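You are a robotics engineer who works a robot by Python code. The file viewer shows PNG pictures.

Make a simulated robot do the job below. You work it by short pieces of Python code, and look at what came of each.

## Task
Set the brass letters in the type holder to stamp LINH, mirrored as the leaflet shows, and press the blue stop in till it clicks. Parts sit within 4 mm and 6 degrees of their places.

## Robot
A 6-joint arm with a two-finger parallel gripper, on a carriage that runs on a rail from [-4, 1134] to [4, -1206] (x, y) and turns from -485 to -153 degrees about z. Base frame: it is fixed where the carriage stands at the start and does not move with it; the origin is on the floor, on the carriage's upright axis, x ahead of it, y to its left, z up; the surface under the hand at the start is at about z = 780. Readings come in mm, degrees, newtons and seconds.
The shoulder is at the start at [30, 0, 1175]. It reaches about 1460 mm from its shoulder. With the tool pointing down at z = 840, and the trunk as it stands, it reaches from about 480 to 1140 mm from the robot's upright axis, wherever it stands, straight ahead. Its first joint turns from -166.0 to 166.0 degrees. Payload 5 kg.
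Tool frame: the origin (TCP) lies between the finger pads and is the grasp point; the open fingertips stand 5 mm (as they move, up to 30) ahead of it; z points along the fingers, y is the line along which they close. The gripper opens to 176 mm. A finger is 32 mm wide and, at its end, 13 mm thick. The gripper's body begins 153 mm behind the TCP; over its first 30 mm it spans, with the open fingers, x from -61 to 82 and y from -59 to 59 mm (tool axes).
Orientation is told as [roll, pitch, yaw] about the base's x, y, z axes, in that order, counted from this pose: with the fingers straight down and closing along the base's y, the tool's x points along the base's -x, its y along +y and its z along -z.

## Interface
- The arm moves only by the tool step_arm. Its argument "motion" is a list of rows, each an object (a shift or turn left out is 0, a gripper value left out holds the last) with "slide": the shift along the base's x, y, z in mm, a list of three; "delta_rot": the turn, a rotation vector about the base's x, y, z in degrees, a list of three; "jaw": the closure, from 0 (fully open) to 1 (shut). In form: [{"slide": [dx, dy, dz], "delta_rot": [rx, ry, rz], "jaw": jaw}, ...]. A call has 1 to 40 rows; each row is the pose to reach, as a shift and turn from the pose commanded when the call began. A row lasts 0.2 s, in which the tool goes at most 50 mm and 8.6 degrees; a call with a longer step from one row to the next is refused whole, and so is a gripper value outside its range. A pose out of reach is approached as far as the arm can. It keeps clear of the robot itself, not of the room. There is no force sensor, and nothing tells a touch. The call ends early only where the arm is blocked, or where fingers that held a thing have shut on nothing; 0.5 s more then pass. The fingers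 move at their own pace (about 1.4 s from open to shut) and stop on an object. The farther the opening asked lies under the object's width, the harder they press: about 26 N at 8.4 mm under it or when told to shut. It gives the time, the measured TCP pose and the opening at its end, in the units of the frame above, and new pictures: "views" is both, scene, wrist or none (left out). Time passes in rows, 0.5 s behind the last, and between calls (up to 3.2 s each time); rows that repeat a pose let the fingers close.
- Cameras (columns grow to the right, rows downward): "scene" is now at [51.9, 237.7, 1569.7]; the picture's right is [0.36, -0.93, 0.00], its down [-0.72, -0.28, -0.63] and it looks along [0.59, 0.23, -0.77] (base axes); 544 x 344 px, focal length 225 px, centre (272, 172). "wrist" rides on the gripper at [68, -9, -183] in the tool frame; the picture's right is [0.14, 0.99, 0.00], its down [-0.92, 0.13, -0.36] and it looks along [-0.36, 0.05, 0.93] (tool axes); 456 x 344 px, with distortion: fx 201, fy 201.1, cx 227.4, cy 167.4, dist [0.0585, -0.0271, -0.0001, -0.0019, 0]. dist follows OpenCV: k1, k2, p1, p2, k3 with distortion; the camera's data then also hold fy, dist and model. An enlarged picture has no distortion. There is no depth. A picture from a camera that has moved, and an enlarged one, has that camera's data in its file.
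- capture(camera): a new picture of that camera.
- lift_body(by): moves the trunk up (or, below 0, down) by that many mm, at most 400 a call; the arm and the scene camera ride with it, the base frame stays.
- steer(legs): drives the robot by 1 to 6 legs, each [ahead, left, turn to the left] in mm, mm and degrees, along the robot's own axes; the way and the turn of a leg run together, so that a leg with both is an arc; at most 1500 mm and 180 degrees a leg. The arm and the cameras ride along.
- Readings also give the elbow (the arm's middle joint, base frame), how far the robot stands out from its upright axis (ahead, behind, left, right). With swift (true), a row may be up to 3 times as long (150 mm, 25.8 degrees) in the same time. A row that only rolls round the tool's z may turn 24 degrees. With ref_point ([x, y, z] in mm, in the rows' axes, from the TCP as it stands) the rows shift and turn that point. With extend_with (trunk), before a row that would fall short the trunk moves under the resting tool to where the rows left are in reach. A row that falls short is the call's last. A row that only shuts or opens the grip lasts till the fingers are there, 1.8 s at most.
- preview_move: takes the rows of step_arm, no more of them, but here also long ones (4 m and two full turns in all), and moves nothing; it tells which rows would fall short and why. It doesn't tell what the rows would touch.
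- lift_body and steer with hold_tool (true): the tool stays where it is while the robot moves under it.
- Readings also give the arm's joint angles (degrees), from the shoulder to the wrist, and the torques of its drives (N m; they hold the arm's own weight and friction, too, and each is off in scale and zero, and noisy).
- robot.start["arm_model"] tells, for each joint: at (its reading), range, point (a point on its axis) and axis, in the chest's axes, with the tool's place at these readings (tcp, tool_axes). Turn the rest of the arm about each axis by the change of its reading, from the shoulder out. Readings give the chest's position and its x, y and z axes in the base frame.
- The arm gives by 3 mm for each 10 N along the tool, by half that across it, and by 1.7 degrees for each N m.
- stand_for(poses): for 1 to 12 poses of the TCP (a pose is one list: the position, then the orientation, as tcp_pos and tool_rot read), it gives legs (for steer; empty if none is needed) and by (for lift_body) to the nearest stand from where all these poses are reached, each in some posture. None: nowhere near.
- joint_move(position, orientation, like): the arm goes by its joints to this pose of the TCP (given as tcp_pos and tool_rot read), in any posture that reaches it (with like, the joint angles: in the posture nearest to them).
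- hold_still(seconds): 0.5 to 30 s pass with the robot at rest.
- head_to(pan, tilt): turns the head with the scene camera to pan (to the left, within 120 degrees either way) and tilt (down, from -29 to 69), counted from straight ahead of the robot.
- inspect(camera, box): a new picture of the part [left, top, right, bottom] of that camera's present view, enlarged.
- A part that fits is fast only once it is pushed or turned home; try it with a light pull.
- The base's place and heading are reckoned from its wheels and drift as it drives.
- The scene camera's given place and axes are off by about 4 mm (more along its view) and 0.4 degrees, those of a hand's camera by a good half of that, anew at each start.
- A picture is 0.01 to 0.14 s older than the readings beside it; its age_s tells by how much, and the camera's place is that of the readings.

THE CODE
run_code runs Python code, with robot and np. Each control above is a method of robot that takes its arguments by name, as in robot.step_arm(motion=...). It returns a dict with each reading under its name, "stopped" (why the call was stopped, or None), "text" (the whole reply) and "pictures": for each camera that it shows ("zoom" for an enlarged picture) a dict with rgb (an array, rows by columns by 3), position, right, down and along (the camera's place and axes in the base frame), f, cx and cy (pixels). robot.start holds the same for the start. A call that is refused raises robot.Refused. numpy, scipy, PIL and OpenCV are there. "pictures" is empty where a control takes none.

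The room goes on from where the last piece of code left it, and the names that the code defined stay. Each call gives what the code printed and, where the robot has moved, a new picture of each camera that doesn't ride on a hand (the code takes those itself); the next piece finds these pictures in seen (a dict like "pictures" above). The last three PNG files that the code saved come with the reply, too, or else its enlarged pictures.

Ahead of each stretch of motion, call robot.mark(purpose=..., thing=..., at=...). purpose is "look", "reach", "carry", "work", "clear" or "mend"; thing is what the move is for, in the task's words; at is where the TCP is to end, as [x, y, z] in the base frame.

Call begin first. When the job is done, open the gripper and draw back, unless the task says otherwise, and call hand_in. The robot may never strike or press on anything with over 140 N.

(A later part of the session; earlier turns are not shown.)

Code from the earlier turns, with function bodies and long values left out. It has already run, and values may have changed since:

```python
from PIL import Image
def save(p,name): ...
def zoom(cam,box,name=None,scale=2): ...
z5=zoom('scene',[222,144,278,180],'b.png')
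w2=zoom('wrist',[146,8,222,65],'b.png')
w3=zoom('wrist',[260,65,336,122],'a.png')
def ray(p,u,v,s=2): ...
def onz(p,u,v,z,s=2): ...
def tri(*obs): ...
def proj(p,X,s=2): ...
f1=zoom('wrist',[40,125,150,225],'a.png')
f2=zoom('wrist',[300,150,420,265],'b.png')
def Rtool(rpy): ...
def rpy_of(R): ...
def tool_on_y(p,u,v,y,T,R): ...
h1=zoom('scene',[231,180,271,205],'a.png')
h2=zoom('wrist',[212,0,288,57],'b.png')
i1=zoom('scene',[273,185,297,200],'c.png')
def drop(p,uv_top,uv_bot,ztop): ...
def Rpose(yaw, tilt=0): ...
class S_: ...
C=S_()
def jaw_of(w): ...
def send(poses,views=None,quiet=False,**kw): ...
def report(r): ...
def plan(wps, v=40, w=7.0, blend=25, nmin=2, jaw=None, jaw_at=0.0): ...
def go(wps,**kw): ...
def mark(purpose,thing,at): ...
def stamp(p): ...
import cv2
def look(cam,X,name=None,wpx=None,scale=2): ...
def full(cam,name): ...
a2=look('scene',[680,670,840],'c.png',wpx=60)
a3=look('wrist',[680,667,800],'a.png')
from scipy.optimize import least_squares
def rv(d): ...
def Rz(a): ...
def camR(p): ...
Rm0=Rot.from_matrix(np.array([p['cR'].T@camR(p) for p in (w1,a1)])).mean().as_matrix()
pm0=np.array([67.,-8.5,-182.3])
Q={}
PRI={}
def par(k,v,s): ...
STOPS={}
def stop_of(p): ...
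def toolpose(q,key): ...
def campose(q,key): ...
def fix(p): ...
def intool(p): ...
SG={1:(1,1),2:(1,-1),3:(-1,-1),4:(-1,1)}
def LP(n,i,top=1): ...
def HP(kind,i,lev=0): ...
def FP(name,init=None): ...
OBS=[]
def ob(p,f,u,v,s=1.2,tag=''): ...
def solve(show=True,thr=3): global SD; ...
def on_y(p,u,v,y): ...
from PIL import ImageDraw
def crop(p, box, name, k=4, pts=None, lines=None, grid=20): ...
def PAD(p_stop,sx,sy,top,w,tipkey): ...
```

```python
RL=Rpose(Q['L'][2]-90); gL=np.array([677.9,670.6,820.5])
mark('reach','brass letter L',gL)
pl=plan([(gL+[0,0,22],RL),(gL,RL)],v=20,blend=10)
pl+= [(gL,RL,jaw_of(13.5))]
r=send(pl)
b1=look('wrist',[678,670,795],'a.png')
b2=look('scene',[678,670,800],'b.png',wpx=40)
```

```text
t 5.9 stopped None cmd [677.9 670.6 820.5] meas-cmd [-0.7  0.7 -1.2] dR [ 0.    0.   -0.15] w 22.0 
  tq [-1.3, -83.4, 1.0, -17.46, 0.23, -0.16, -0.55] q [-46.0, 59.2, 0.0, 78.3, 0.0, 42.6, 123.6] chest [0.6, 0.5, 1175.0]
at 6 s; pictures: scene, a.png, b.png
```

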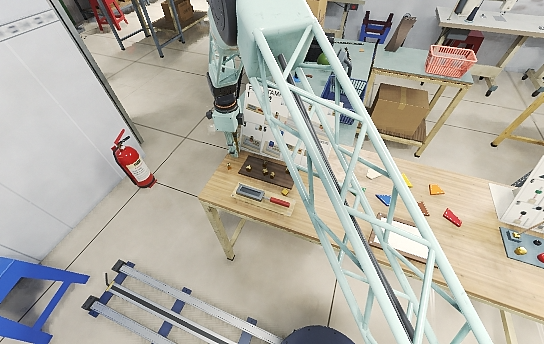

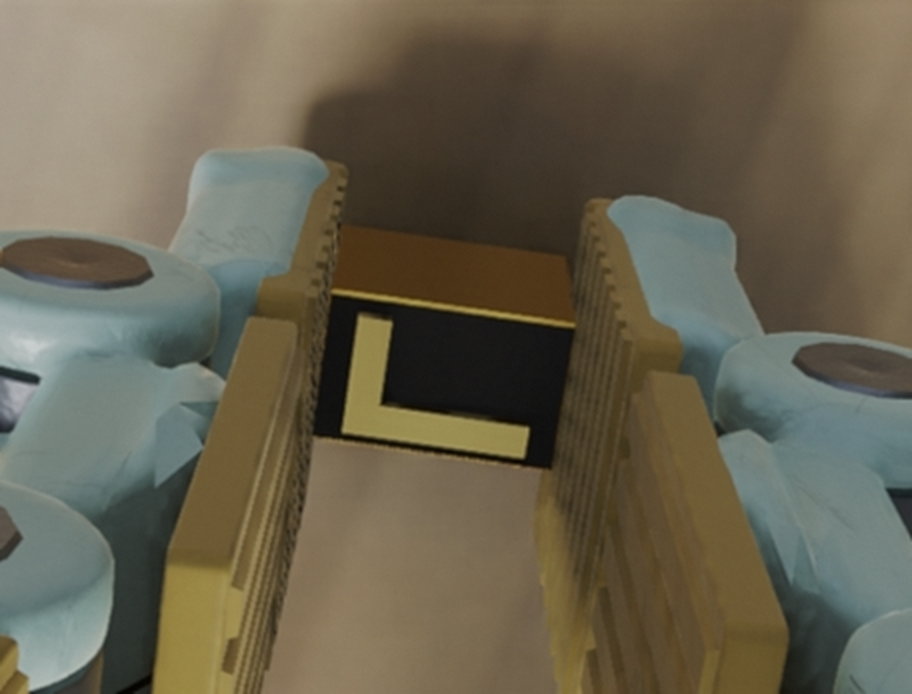

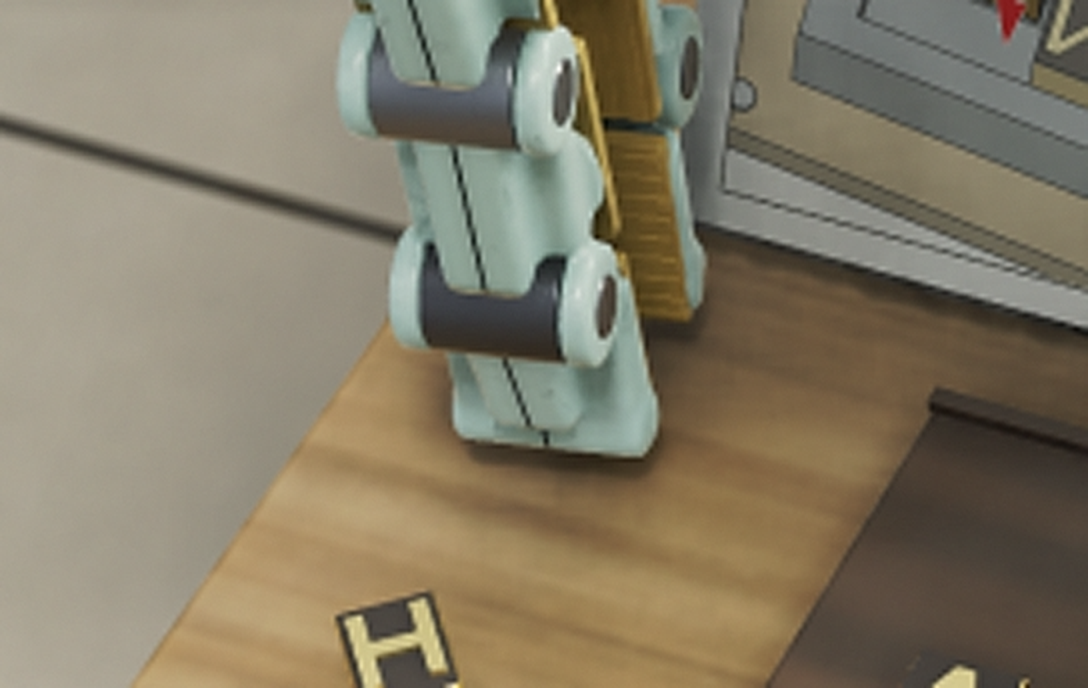

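```python
RH=Rpose(Q['hold'][2]-90)
hv=np.array([499.0,475.5,853.])
mark('carry','brass letter L',[499,474.5,836])
r=go([(gL+[0,0,65],RL),(hv+[0,0,35],RH),(hv,RH)],v=35,blend=25)
c1=look('wrist',[499,475,815],'a.png')
c2=look('wrist',[499,545,806],'b.png')
c3=look('scene',[499,490,812],'c.png',wpx=40)
```

```text
t 9.0 stopped None cmd [499.  475.5 853. ] meas-cmd [-0.4  0.1 -1.1] dR [0.1  0.   0.06] w 22.0 
  tq [-1.43, -63.45, 1.15, -10.16, 0.31, -0.09, -0.58] q [-45.4, 43.2, 0.0, 118.5, 0.4, 18.4, 134.8] chest [0.4, 0.4, 1175.0]
at 9 s; pictures: scene, a.png, b.png, c.png
```

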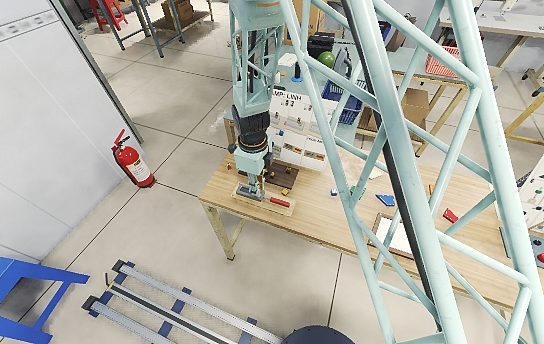

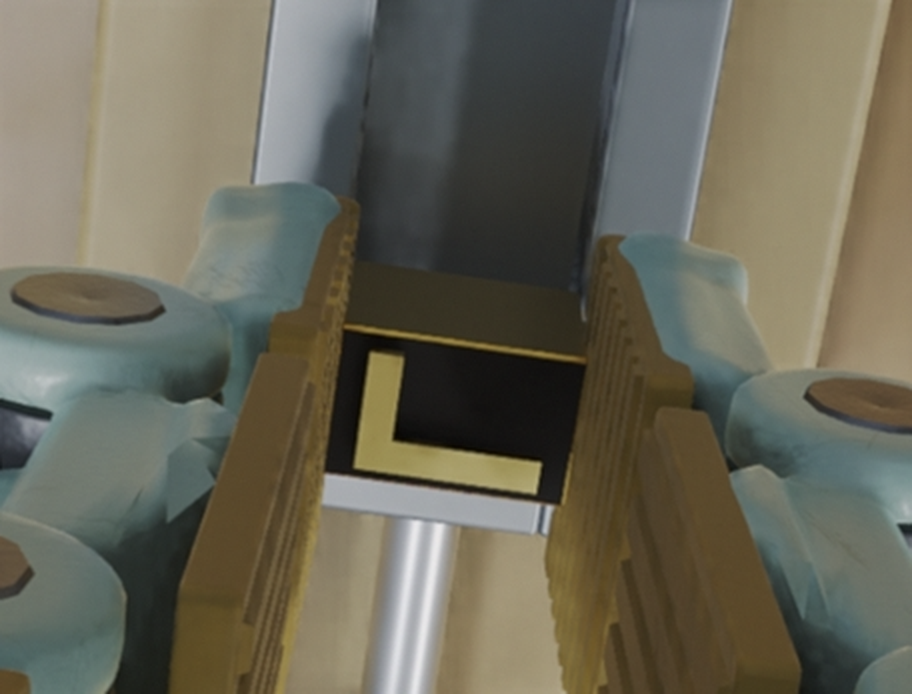

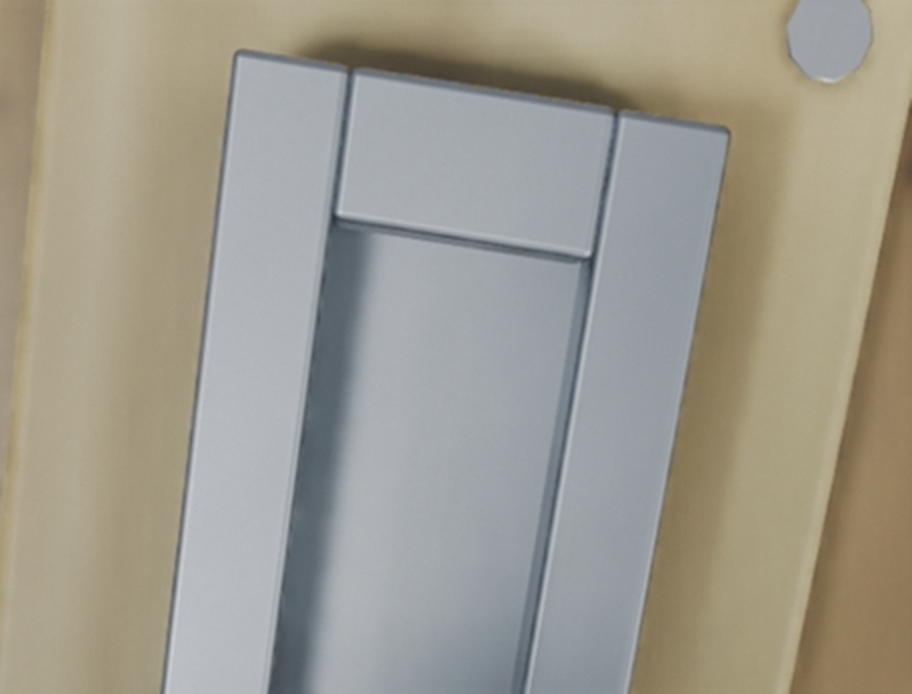

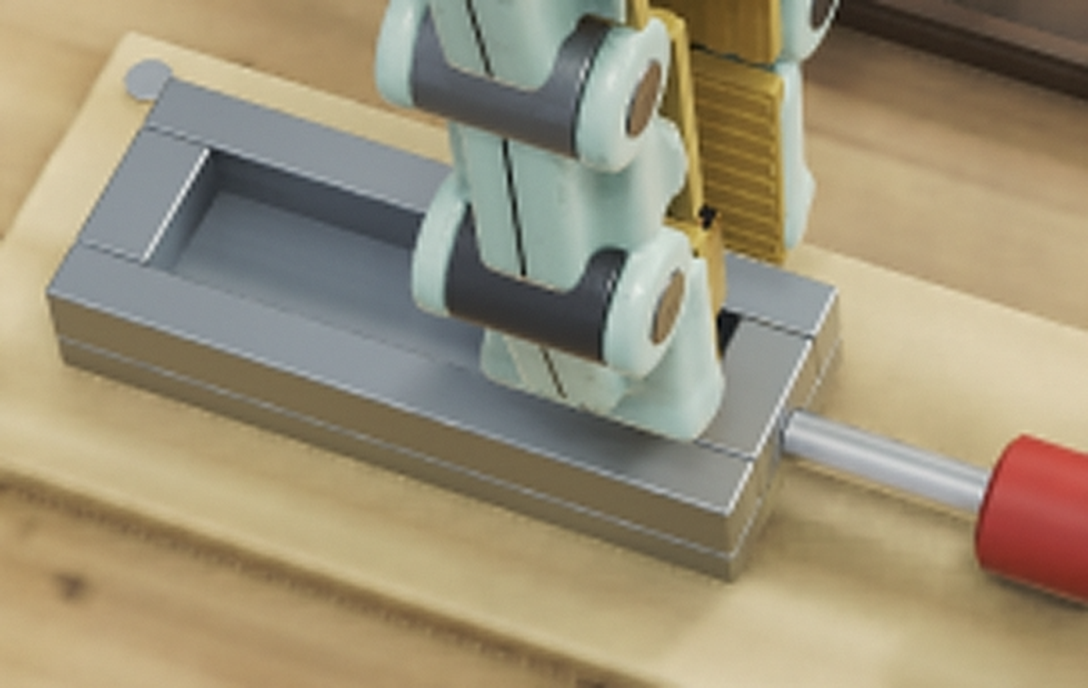

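```python
def solve(show=True,thr=3.5):
    ks=list(Q); ix=np.cumsum([0]+[len(Q[k]) for k in ks])
    def un(x): return {k:x[ix[i]:ix[i+1]] for i,k in enumerate(ks)}
    def res(x,det=False):
        q=un(x); cams={k:campose(q,k) for k in [None]+list(STOPS)}; o=[]
        for p,k,f,uv,s,tag in OBS:
            t,R=cams[k]; c=np.array([p['cx'],p['cy']])
            if isinstance(f,tuple):
                d=R.T@(f[0](q)-t); A=2*(d[:2]/d[2]*p['f']+c); d=R.T@(f[1](q)-t); B=2*(d[:2]/d[2]*p['f']+c)
                n=np.array([A[1]-B[1],B[0]-A[0]]); n/=np.linalg.norm(n); e=n*(n@(A-uv))
            else:
                d=R.T@(f(q)-t); e=2*(d[:2]/d[2]*p['f']+c)-uv
            o.append(e/(1 if det else s))
        if det: return np.array(o)
        for k in ks: o.append((q[k]-PRI[k][0])/PRI[k][1])
        for k,p in STOPS.items():
            t,R=toolpose(q,k); o+= [(t-p['mp'])/.4, lg(R@p['mR'].T)/.08, (t+R@(pm0+q['nom'][:3])-p['position'])/.6, lg(R@rv(q['nom'][3:])@Rm0@camR(p).T)/.08]
        return np.concatenate(o)
    s=least_squares(res,np.concatenate([Q[k] for k in ks]),loss='soft_l1',f_scale=2,x_scale='jac',max_nfev=12,ftol=1e-5)
    Q.update({k:v.copy() for k,v in un(s.x).items()}); global SD
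    SD=un(np.sqrt(np.diag(np.linalg.inv(s.jac.T@s.jac)))); e=res(s.x,True)
    print('rms px',np.sqrt((e**2).mean()).round(2),[(i,OBS[i][5],e[i].round(1).tolist()) for i in range(len(e)) if np.linalg.norm(e[i])>thr and not OBS[i][5].startswith('pado')])
    if show:
        for k in ks:
            if show is True or k in show: print(k[:6],Q[k],'+-',SD[k])
def lg(R): return np.degrees(np.array([R[2,1]-R[1,2],R[0,2]-R[2,0],R[1,0]-R[0,1]])/2)
def rv(d): return cv2.Rodrigues(np.radians(np.array(d,float)))[0]
def dims(q,n):
    v=q[n]
    return (v[5],v[3],v[4]) if n=='S' else (q['b'][0],v[3],q['h'][0])
HELD={}
def hold_def(name,n,Rtool_,pt,Rpart,pp,s=(1.5,.3,1,.3,1,.3)):
    HELD[name]=(n,Rtool_.T@Rpart); par(name,np.concatenate([Rtool_.T@(np.array(pp)-pt),np.zeros(3)]),s)
def heldpose(q,name,t,R):
    return t+R@q[name][:3], R@rv(q[name][3:])@HELD[name][1]
def GP(name,p_stop,i,top):
    key=stop_of(p_stop); sx,sy=SG[i]; n=HELD[name][0]
    def f(q):
        o,R=heldpose(q,name,*toolpose(q,key)); b,w,h=dims(q,n)
        return o+R@np.array([sx*b/2,sy*w/2,top*h])
    return f
def inholder(X): v=Q['hold']; return Rz(v[2]).T@(X-np.array([v[0],v[1],v[3]]))
def status(name,p):
    o,R=heldpose(Q,name,*toolpose(Q,stop_of(p))); print('foot centre in holder',inholder(o),'rot',lg(Rz(Q['hold'][2]).T@R),'slot half',Q['hdim'][:2]/2)
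    for i in SG: print('  ',i,inholder(GP(name,p,i,0)(Q)))
def prof(p,u,v,du,dv,n=14,L=12):
    # grey profile across an edge at (u,v) (2x px), edge direction (du,dv)
    from scipy.ndimage import map_coordinates as mc
    t=np.array([du,dv],float); t/=np.linalg.norm(t); nn=np.array([t[1],-t[0]]); g=p['rgb'].astype(float).mean(2)
    return [int(np.mean(mc(g,[(v+nn[1]*k+t[1]*np.arange(-L,L+1))/2-.5,(u+nn[0]*k+t[0]*np.arange(-L,L+1))/2-.5],order=1))) for k in range(-n,n+1)]
hold_def('gL','L',RL,gL+[0,0,-.6],Rz(Q['L'][2]),[Q['L'][0],Q['L'][1],Q['zt'][0]])
for nm,p,u,v,du in [('c2 outL',c2,198,380,-.11),('c2 inL',c2,297,480,-.125),('c2 inR',c2,559,480,-.155),('c2 outR',c2,682,400,-.18),('c1 outL',c1,262,90,-.11),('c1 inL',c1,367,90,-.11),('c1 inR',c1,613,100,-.14),('c1 outR',c1,715,100,-.16)]:
    print(nm,u,v,prof(p,u,v,du,1,n=9))
crop(c1,(300,180,640,560),'a.png',k=2.6); crop(c2,(220,30,750,290),'b.png',k=2)
```

```text
c2 outL 198 380 [146, 147, 148, 149, 149, 147, 138, 126, 114, 110, 119, 136, 156, 175, 186, 191, 189, 186, 184]
c2 inL 297 480 [178, 173, 170, 171, 172, 167, 154, 133, 111, 99, 94, 94, 94, 94, 93, 93, 94, 94, 95]
c2 inR 559 480 [124, 125, 126, 126, 123, 115, 105, 97, 97, 109, 128, 151, 169, 180, 182, 177, 171, 166, 164]
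c2 outR 682 400 [158, 158, 158, 159, 161, 162, 157, 146, 133, 120, 113, 111, 111, 111, 111, 111, 112, 112, 112]
c1 outL 262 90 [137, 137, 138, 138, 139, 139, 137, 131, 119, 108, 108, 116, 135, 158, 175, 184, 182, 178, 174]
c1 inL 367 90 [75, 75, 74, 73, 73, 71, 69, 65, 59, 56, 55, 57, 62, 66, 68, 69, 69, 69, 69]
c1 inR 613 100 [70, 72, 74, 76, 75, 73, 70, 71, 74, 79, 85, 93, 99, 103, 104, 102, 100, 100, 102]
c1 outR 715 100 [132, 134, 137, 142, 149, 156, 158, 151, 137, 122, 112, 109, 110, 111, 112, 112, 112, 111, 111]
at 9 s; pictures: a.png, b.png
```

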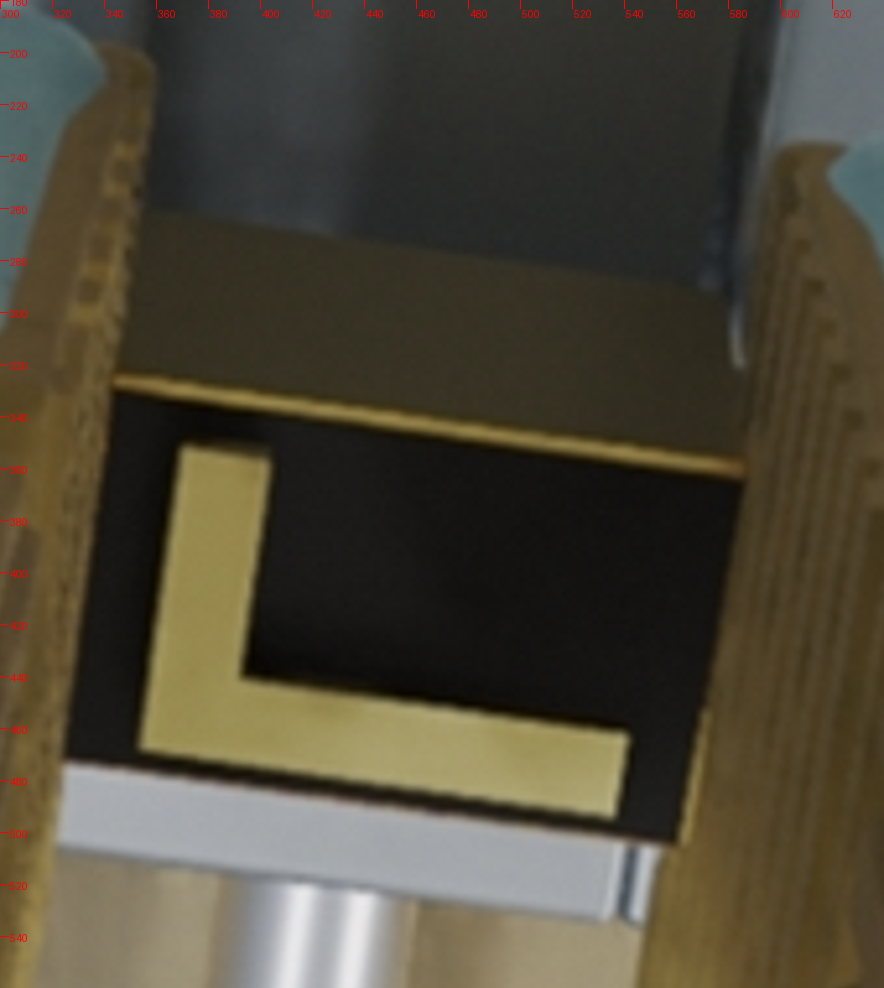

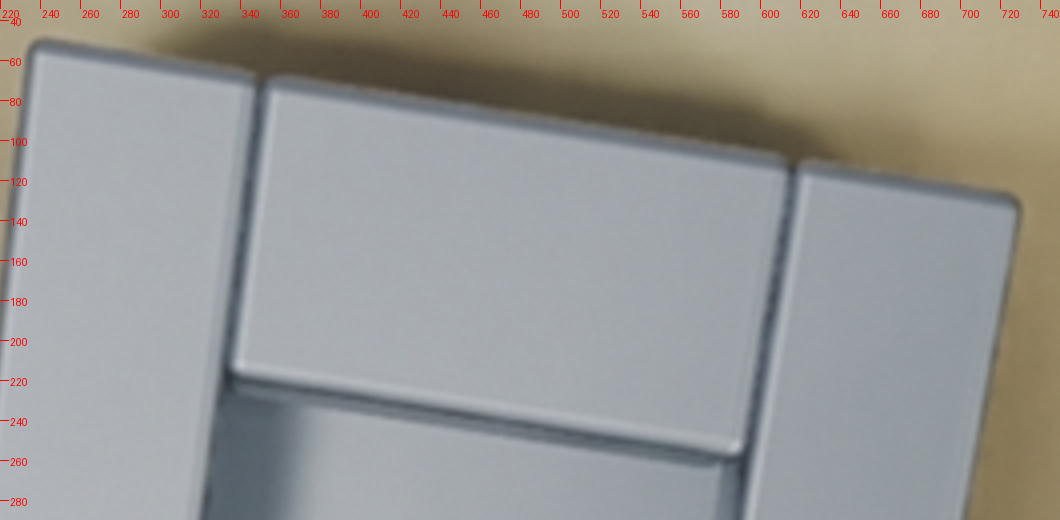

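```python
def HL(kind,i,j,lev=0): return (HP(kind,i,lev),HP(kind,j,lev))
def GL(name,p,a,b): return (GP(name,p,*a),GP(name,p,*b))
for f,uv in [(HP('out',4),(234,48)),(HP('out',1),(732,127)),(HP('seam',4),(351,66)),(HP('seam',1),(617.5,108.5)),(HP('in',4),(332,219)),(HP('in',1),(592.5,259))]: ob(c2,f,*uv,1.2,'c2')
ob(c2,FP('screwFL'),830,35,1.5)
for p,f,uv in [(c2,HL('out',3,4),(195.5,380)),(c2,HL('in',3,4),(297,480)),(c2,HL('in',1,2),(557.5,480)),(c2,HL('out',1,2),(682,400)),(c1,HL('out',3,4),(260.5,90)),(c1,HL('in',3,4),(367.5,90)),(c1,HL('in',1,2),(612,100)),(c1,HL('out',1,2),(715,100))]: ob(p,f,*uv,1,'cl')
ob(c1,HP('seam',2),539,534,1.5); ob(c1,HL('out',2,3),340,510,1.5)
for i,t,uv in [(4,1,(343,324.5)),(1,1,(587,358)),(2,1,(561,505.5)),(3,1,(324.5,473)),(1,0,(579,290))]: ob(c1,GP('gL',c1,i,t),*uv,1.2,'gL')
ob(c1,GL('gL',c1,(4,0),(1,0)),400,266,1.2)
for i,t,uv in [(4,1,(331,288.5)),(1,1,(575,323)),(2,1,(551,469.5)),(3,1,(313,436)),(1,0,(567,255))]: ob(b1,GP('gL',b1,i,t),*uv,2,'gLb')
par('tip22',27.5,1.5)
ob(c1,PAD(c1,1,-1,0,21.8,'tip22'),360,201,2.5,'pad22'); ob(c1,PAD(c1,1,1,0,21.8,'tip22'),598,234,2.5,'pad22')
ob(c3,PAD(c1,-1,1,0,21.8,'tip22'),783,267,2,'pad22s'); ob(b2,PAD(b1,-1,1,0,21.8,'tip22'),690,323,2,'pad22s')
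import time; t_=time.time(); solve(); print(time.time()-t_); status('gL',c1)
```

```text
rms px 1.3 [(130, 'pad40', [0.7, 4.2]), (132, 'padsc', [0.1, 4.1])]
zt [779.62] +- [0.73]
mount [-0.06 -0.46  1.03  0.07  0.32 -0.11] +- [0.27 0.32 0.69 0.06 0.06 0.06]
nom [ 0.04 -0.53 -0.6   0.04 -0.    0.06] +- [0.37 0.41 0.42 0.05 0.05 0.05]
scene [ 0.89  2.48 -9.17  0.27  0.15  0.  ] +- [1.59 1.26 1.62 0.06 0.12 0.07]
hold [498.48 510.7    0.25 806.8 ] +- [0.32 0.28 0.07 0.73]
hdim [ 22.67  86.83  42.41 109.96  11.7   17.87] +- [0.07 0.16 0.09 0.16 0.22 0.51]
b [21.52] +- [0.07]
h [21.6] +- [0.13]
tray [7.38] +- [0.35]
L [677.56 670.69  12.54  13.81] +- [0.29 0.27 0.25 0.08]
H [599.08 663.92  40.44  16.39] +- [0.29 0.26 0.23 0.1 ]
N [619.54 494.27 -46.09  17.52] +- [0.31 0.28 0.47 0.23]
S [627.32 193.4   17.51  23.35  19.59  21.45] +- [0.52 0.52 0.31 0.18 0.28 0.16]
I [558.07 382.27  71.02  10.87] +- [0.38 0.34 0.31 0.26]
bias [-0.22  0.03 -0.38  0.01 -0.    0.02] +- [0.26 0.26 0.29 0.05 0.05 0.05]
st(np. [-0.04 -0.12  0.05  0.06  0.01  0.01] +- [0.28 0.28 0.29 0.06 0.05 0.05]
screwF [529.14 576.54 788.  ] +- [0.32 0.28 0.77]
screwF [529.74 335.2  788.42] +- [0.47 0.44 0.87]
screwN [467.2  576.45 788.04] +- [0.37 0.34 0.78]
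st(np. [ 0.32 -0.1   0.67 -0.06 -0.01  0.07] +- [0.27 0.26 0.32 0.06 0.05 0.05]
pad [15.84 40.79 -0.12 -0.04] +- [0.13 0.51 0.12 0.18]
tip176 [4.33] +- [0.62]
tip40 [28.69] +- [0.71]
toe [1.47] +- [0.19]
taper [0.12] +- [0.18]
gL [-0.26  0.14 42.02 -0.28  0.25  0.05] +- [0.26 0.19 0.85 0.24 0.29 0.18]
st(np. [-0.04  0.23 -0.45  0.04 -0.01  0.03] +- [0.28 0.27 0.31 0.06 0.05 0.05]
st(np. [-0.33  0.01 -0.37 -0.03 -0.   -0.11] +- [0.3  0.29 0.33 0.06 0.05 0.06]
tip22 [28.11] +- [0.72]
2.0702781677246094
foot centre in holder [  0.25 -35.16   3.34] rot [ 0.3  -0.29 -0.01] slot half [11.33 43.41]
   1 [ 11.01 -28.26   3.43]
   2 [ 11.01 -42.07   3.36]
   3 [-10.51 -42.06   3.25]
   4 [-10.51 -28.25   3.33]
at 9 s; pictures: none, as the robot has not moved
```

```python
e=np.array([498.75,474.7,836.8])
mark('carry','brass letter L',e)
r=send([(np.array(p),RH,None) for p in [(498.75,475.5,851),(498.75,475.5,848),(498.75,475.4,844.5),(498.75,475.1,841),(498.75,474.8,838.2),e]])
d1=look('wrist',[499,475,805],'a.png')
d2=look('wrist',[499,545,806],'b.png')
d3=look('scene',[499,490,812],'c.png',wpx=40)
print(d1['cx'],d1['cy'],c1['cx'],c1['cy'])
```

```text
t 10.5 stopped None cmd [498.75 474.7  836.8 ] meas-cmd [-1.35 -0.2   0.4 ] dR [0.1  0.   0.06] w 22.0 
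  tq [-1.15, -66.22, 1.23, -9.38, 0.42, -0.09, -0.81] q [-45.3, 44.5, 0.0, 118.7, 0.4, 16.9, 134.7] chest [0.6, 0.5, 1175.0]
218.0 250.5 229.9 256.5
at 11 s; pictures: scene, a.png, b.png, c.png
```

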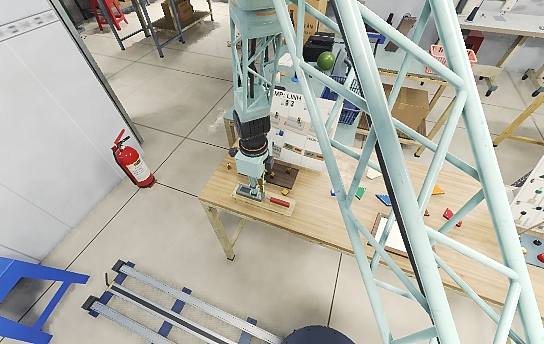

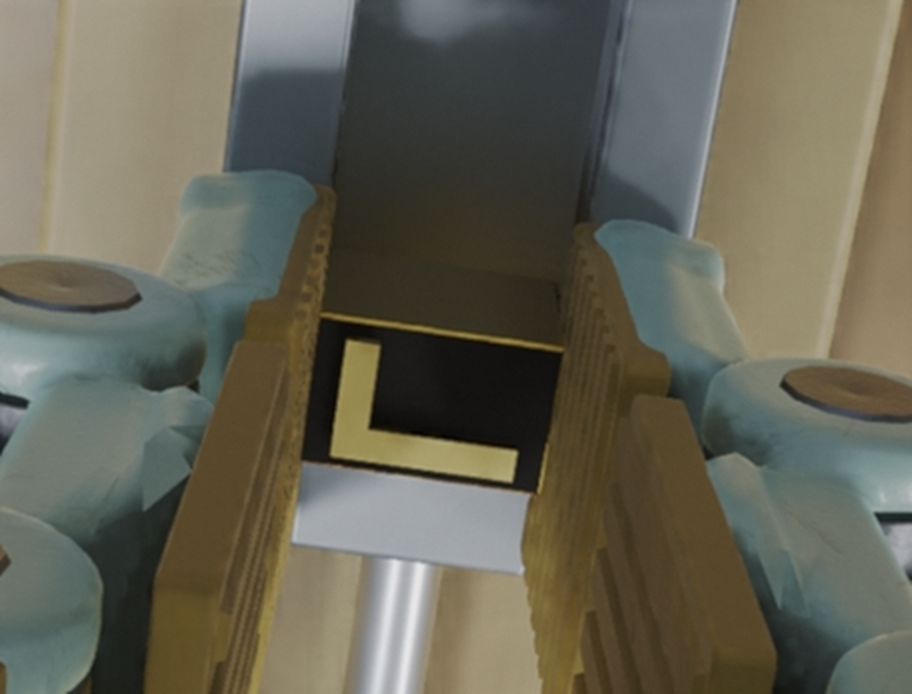

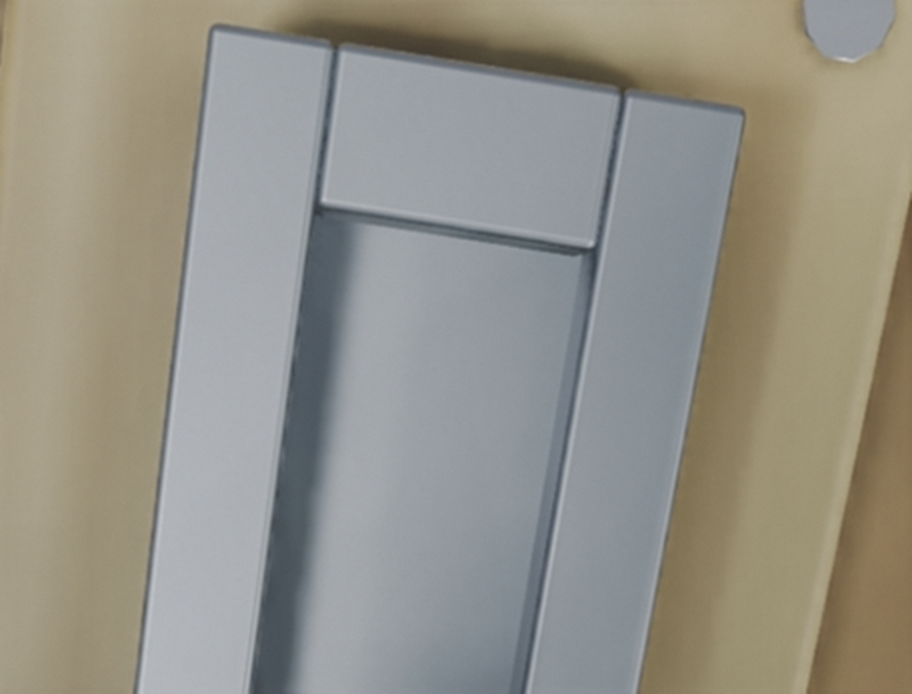

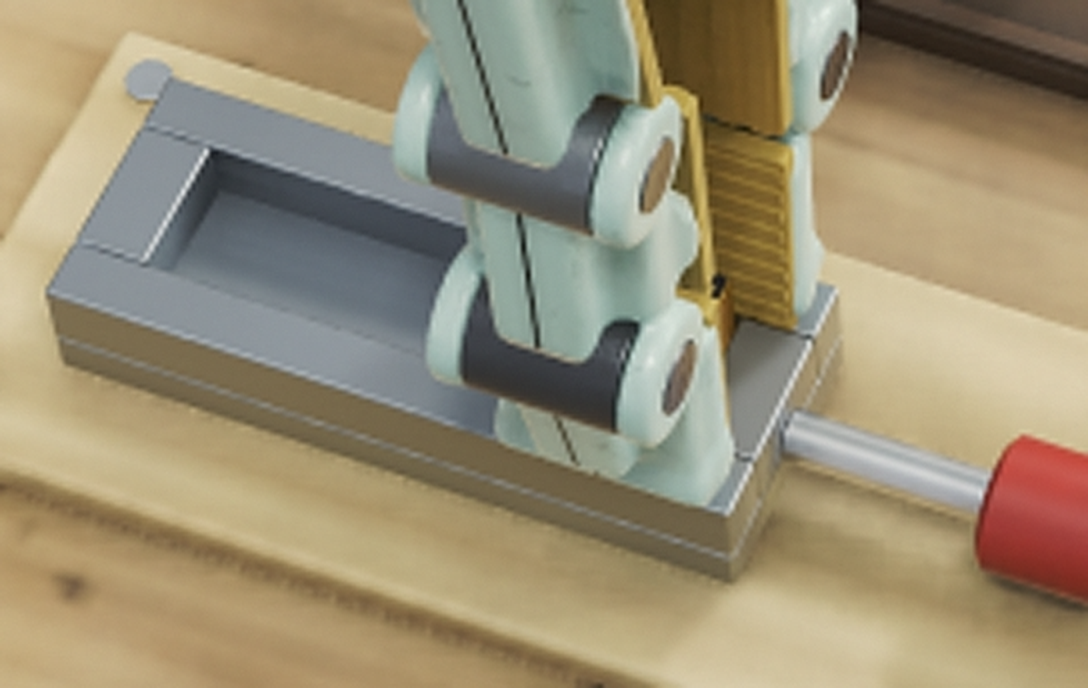

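```python
for f,uv in [(HP('out',4),(210,23)),(HP('out',1),(747,107)),(HP('seam',4),(336,42)),(HP('seam',1),(623,87.5)),(HP('in',4),(315.5,208)),(HP('in',1),(596,250))]: ob(d2,f,*uv,1.5,'d2')
solve(show=['zt','hold','hdim','bias','I','gL']); status('gL',d2)
print('rim top corner',tri((fix(i1),757,222),(fix(w2),336,476)),'bottom',onz(fix(i1),752,258,Q['zt'][0]))
print('rim top left',tri((fix(z5),313,544),(fix(w3),297,15)),'bottom',onz(fix(z5),321,569,Q['zt'][0]))
print('board',[onz(fix(w2),*uv,787.8) for uv in [(300,182),(700,254)]])
print('board left edge',[onz(fix(h2),*uv,787.8) for uv in [(797,480),(885,30)]], [onz(fix(h1),*uv,787.8) for uv in [(211,60),(0,412)]])
e1=look('wrist',[565,390,785],'a.png',wpx=100)
e2=look('wrist',[510,580,788],'b.png',wpx=120)
e3=look('scene',[470,580,788],'c.png',wpx=24)
```

```text
rms px 1.3 [(71, 'h1', [2.9, 2.4]), (130, 'pad40', [0.8, 4.0]), (132, 'padsc', [0.2, 4.1])]
zt [779.72] +- [0.73]
hold [498.29 510.65   0.26 806.93] +- [0.28 0.24 0.07 0.73]
hdim [ 22.68  86.73  42.44 110.06  11.68  17.85] +- [0.06 0.14 0.09 0.15 0.22 0.51]
I [557.89 382.19  71.02  10.88] +- [0.35 0.29 0.31 0.26]
bias [-0.4   0.02 -0.26  0.03 -0.    0.03] +- [0.24 0.24 0.27 0.04 0.04 0.05]
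gL [-0.26  0.13 42.03 -0.27  0.26  0.05] +- [0.26 0.19 0.85 0.24 0.29 0.18]
foot centre in holder [ -0.34 -36.13 -12.38] rot [ 0.31 -0.29 -0.03] slot half [11.34 43.36]
   1 [ 10.42 -29.23 -12.29]
   2 [ 10.42 -43.04 -12.36]
   3 [-11.11 -43.03 -12.47]
   4 [-11.1  -29.22 -12.4 ]
rim top corner (array([582.88, 361.31, 789.95]), [0.05, 0.05]) bottom [584.17 361.8  779.72]
rim top left (array([582.11, 610.76, 788.83]), [0.16, 0.16]) bottom [582.29 609.85 779.72]
board [array([537.75, 352.17, 787.8 ]), array([538.58, 423.45, 787.8 ])]
board left edge [array([535.73, 585.35, 787.8 ]), array([467.95, 584.98, 787.8 ])] [array([536.52, 583.91, 787.8 ]), array([465.8 , 584.12, 787.8 ])]
at 11 s; pictures: a.png, b.png, c.png
```

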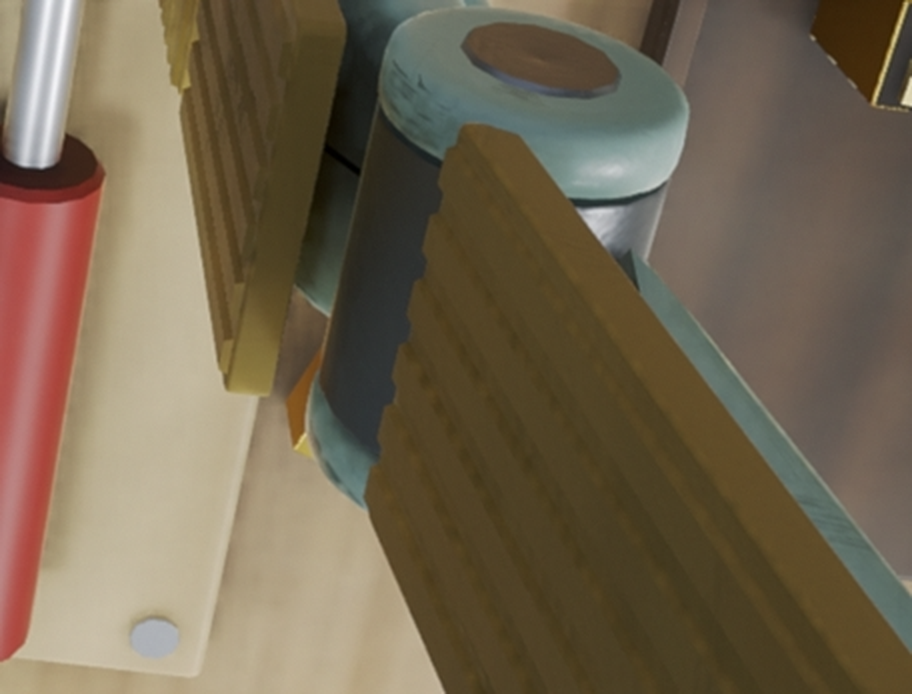

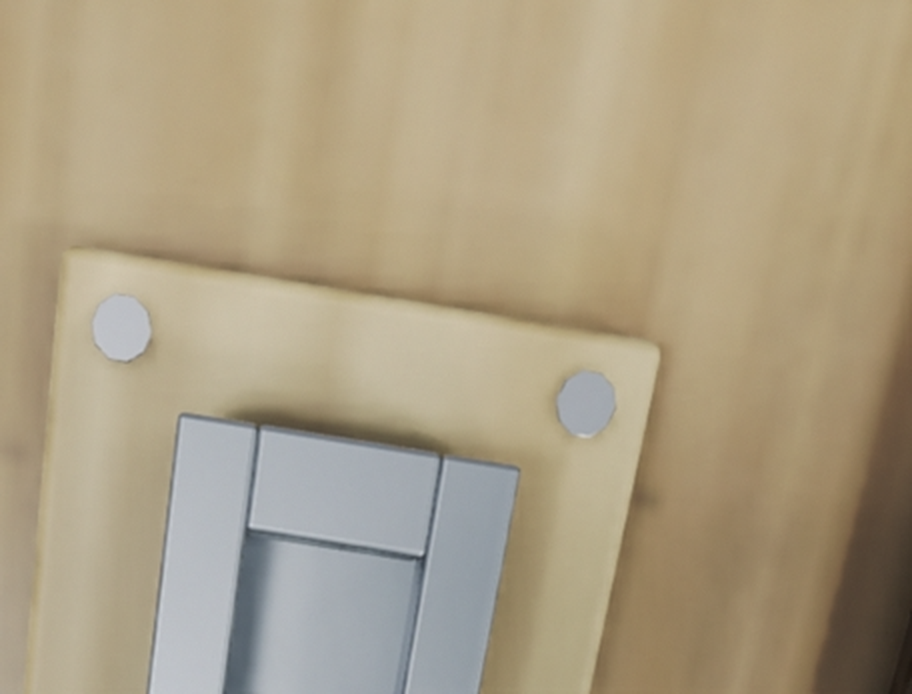

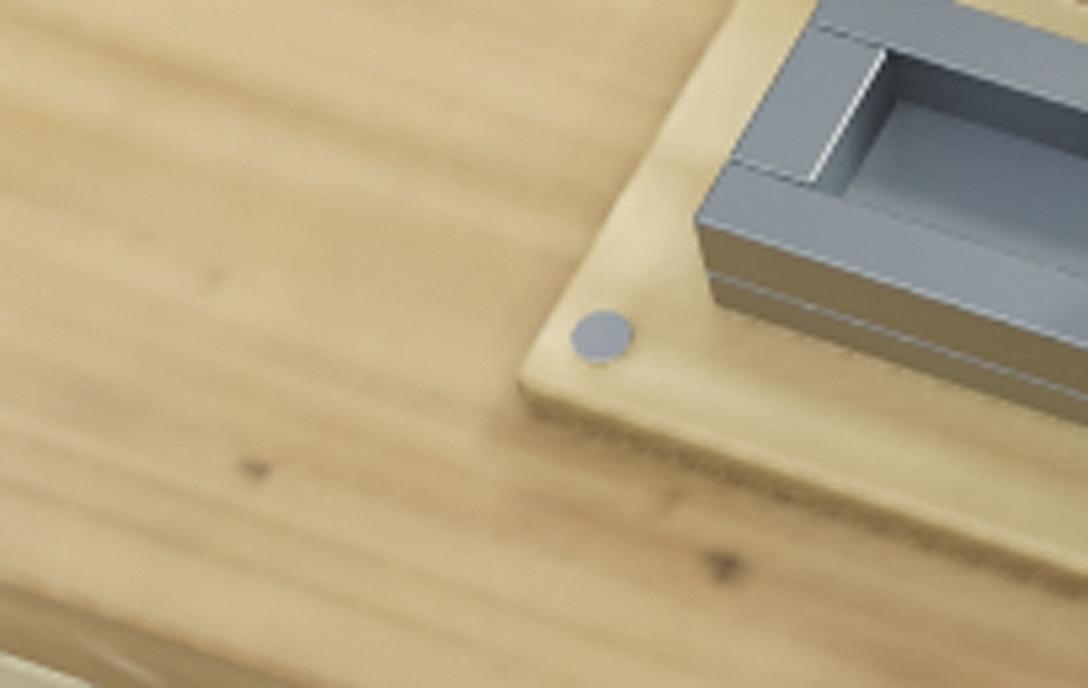

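```python
def I_grip(sc_=18.3,hc=1.4,phi=38,du=0):
    v=Q['I']; n=Rz(v[2]-90)@[1,0,0]; u=Rz(v[2])@[1,0,0]; R=Rpose(v[2]-90,-phi)
    corner=np.array([v[0],v[1],Q['zt'][0]+hc])+n*(sc_-10.8)+u*du
    return corner-R@[-16,0,28.3],R
gI,RI=I_grip(); print(gI,RI)
mark('clear','brass letter L',C.p+[0,0,30])
send([(C.p+[0,0,.5],RH,jaw_of(28))]+[(C.p+[0,0,dz],RH,None) for dz in (5,16,28)],quiet=True)
mark('reach','brass letter I',gI)
pre=gI-RI[:,2]*30
r=go([(gI-RI[:,2]*75,RI),(pre,RI)],v=30,blend=20)
k0=full('wrist','a.png')
k1=look('wrist',[565,384,790],'b.png',wpx=90)
k2=look('scene',[535,430,800],'c.png',wpx=56)
```

```text
[569.54 378.18 813.27] [[-0.75  0.33 -0.58]
 [ 0.26  0.95  0.2 ]
 [ 0.62  0.   -0.79]]
t 15.5 stopped None cmd [587.   372.18 836.91] meas-cmd [-0.    0.12 -0.31] dR [ 0.33 -0.01  0.14] w 27.8 
  tq [-2.54, -75.04, 1.62, -10.81, 0.75, 1.54, -0.73] q [-22.0, 55.8, 0.0, 98.1, 28.1, 59.7, 19.1] chest [0.6, 0.5, 1175.0]
at 15 s; pictures: scene, a.png, b.png, c.png
```

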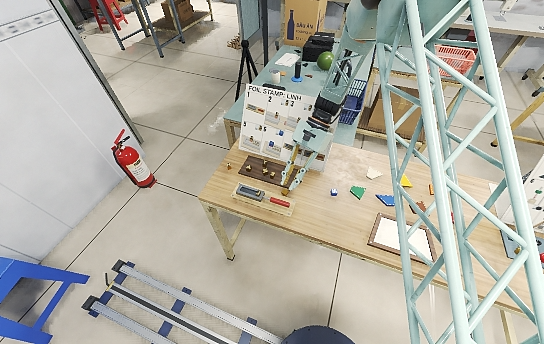

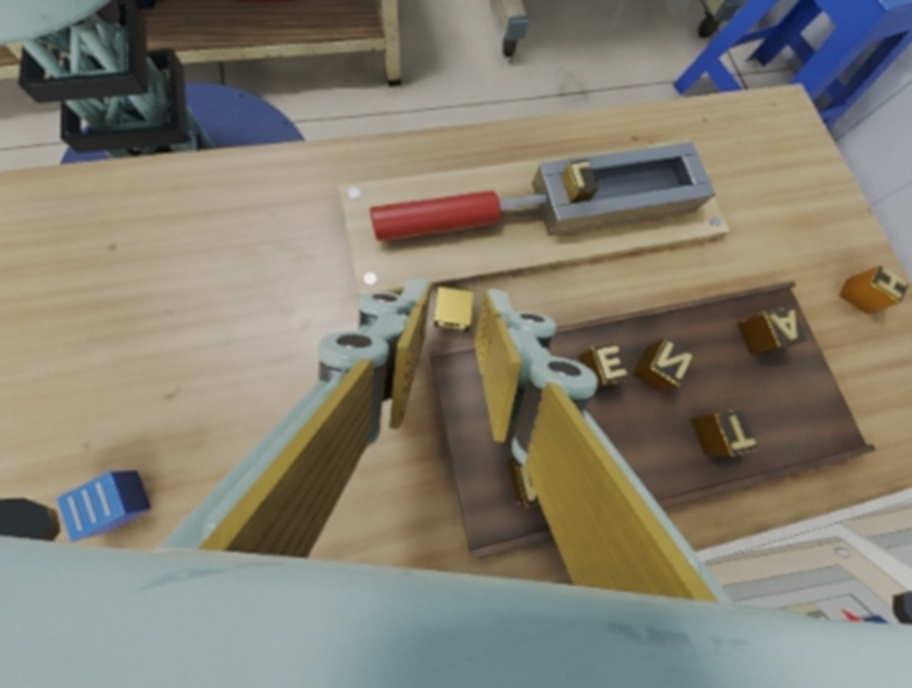

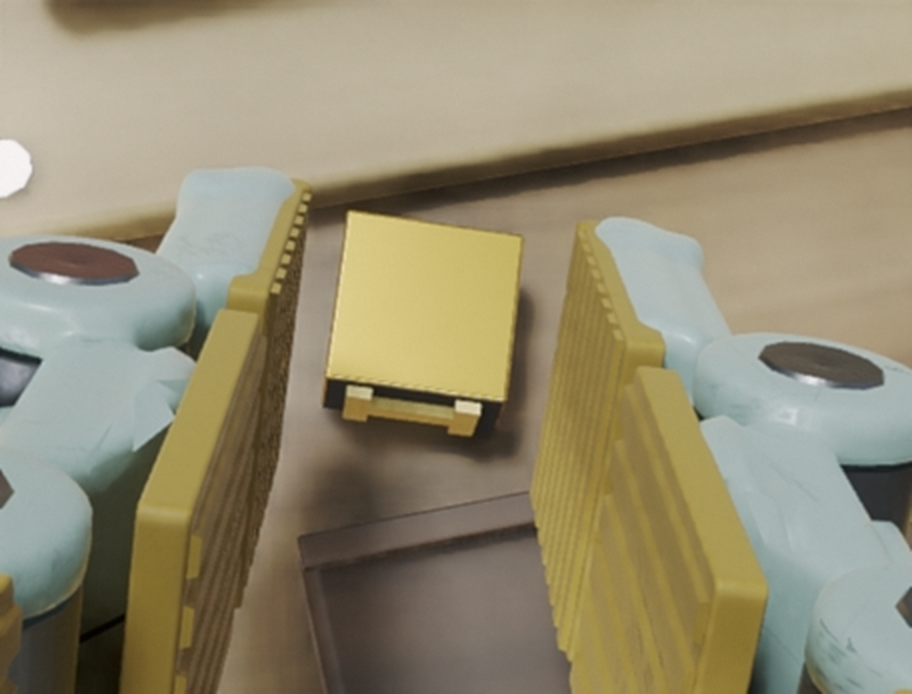

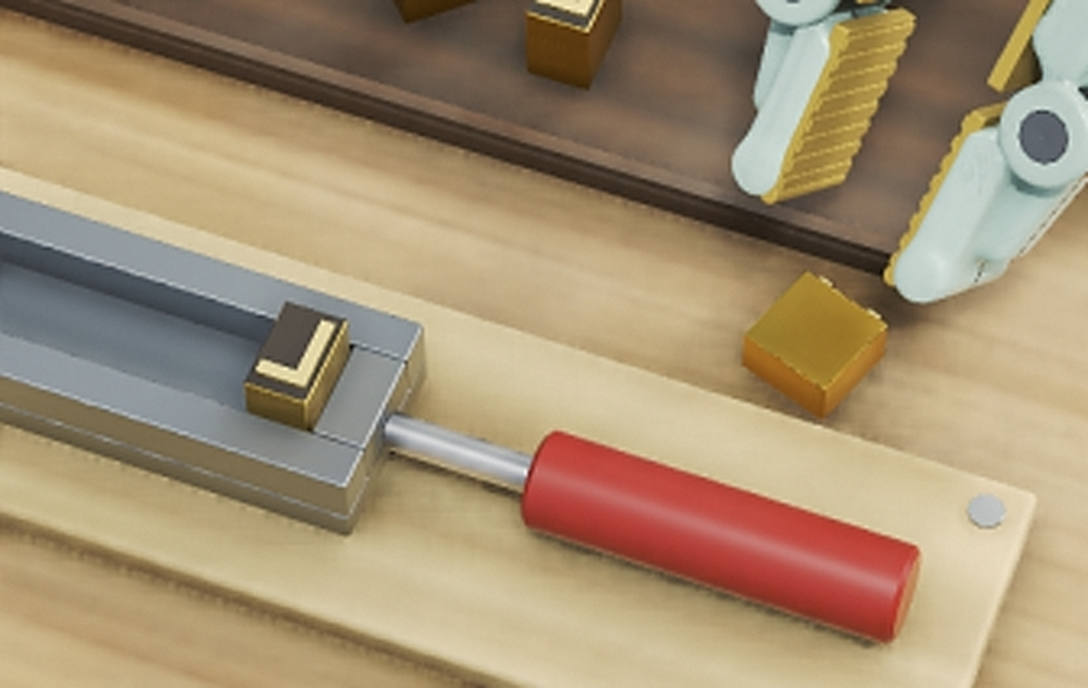

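```python
k3=look('wrist',[499,512,806],'a.png',wpx=104)
k4=look('wrist',[630,490,802],'b.png',wpx=100)
k5=look('wrist',[627,193,792],'c.png')
```

```text
at 15 s; pictures: a.png, b.png, c.png
```

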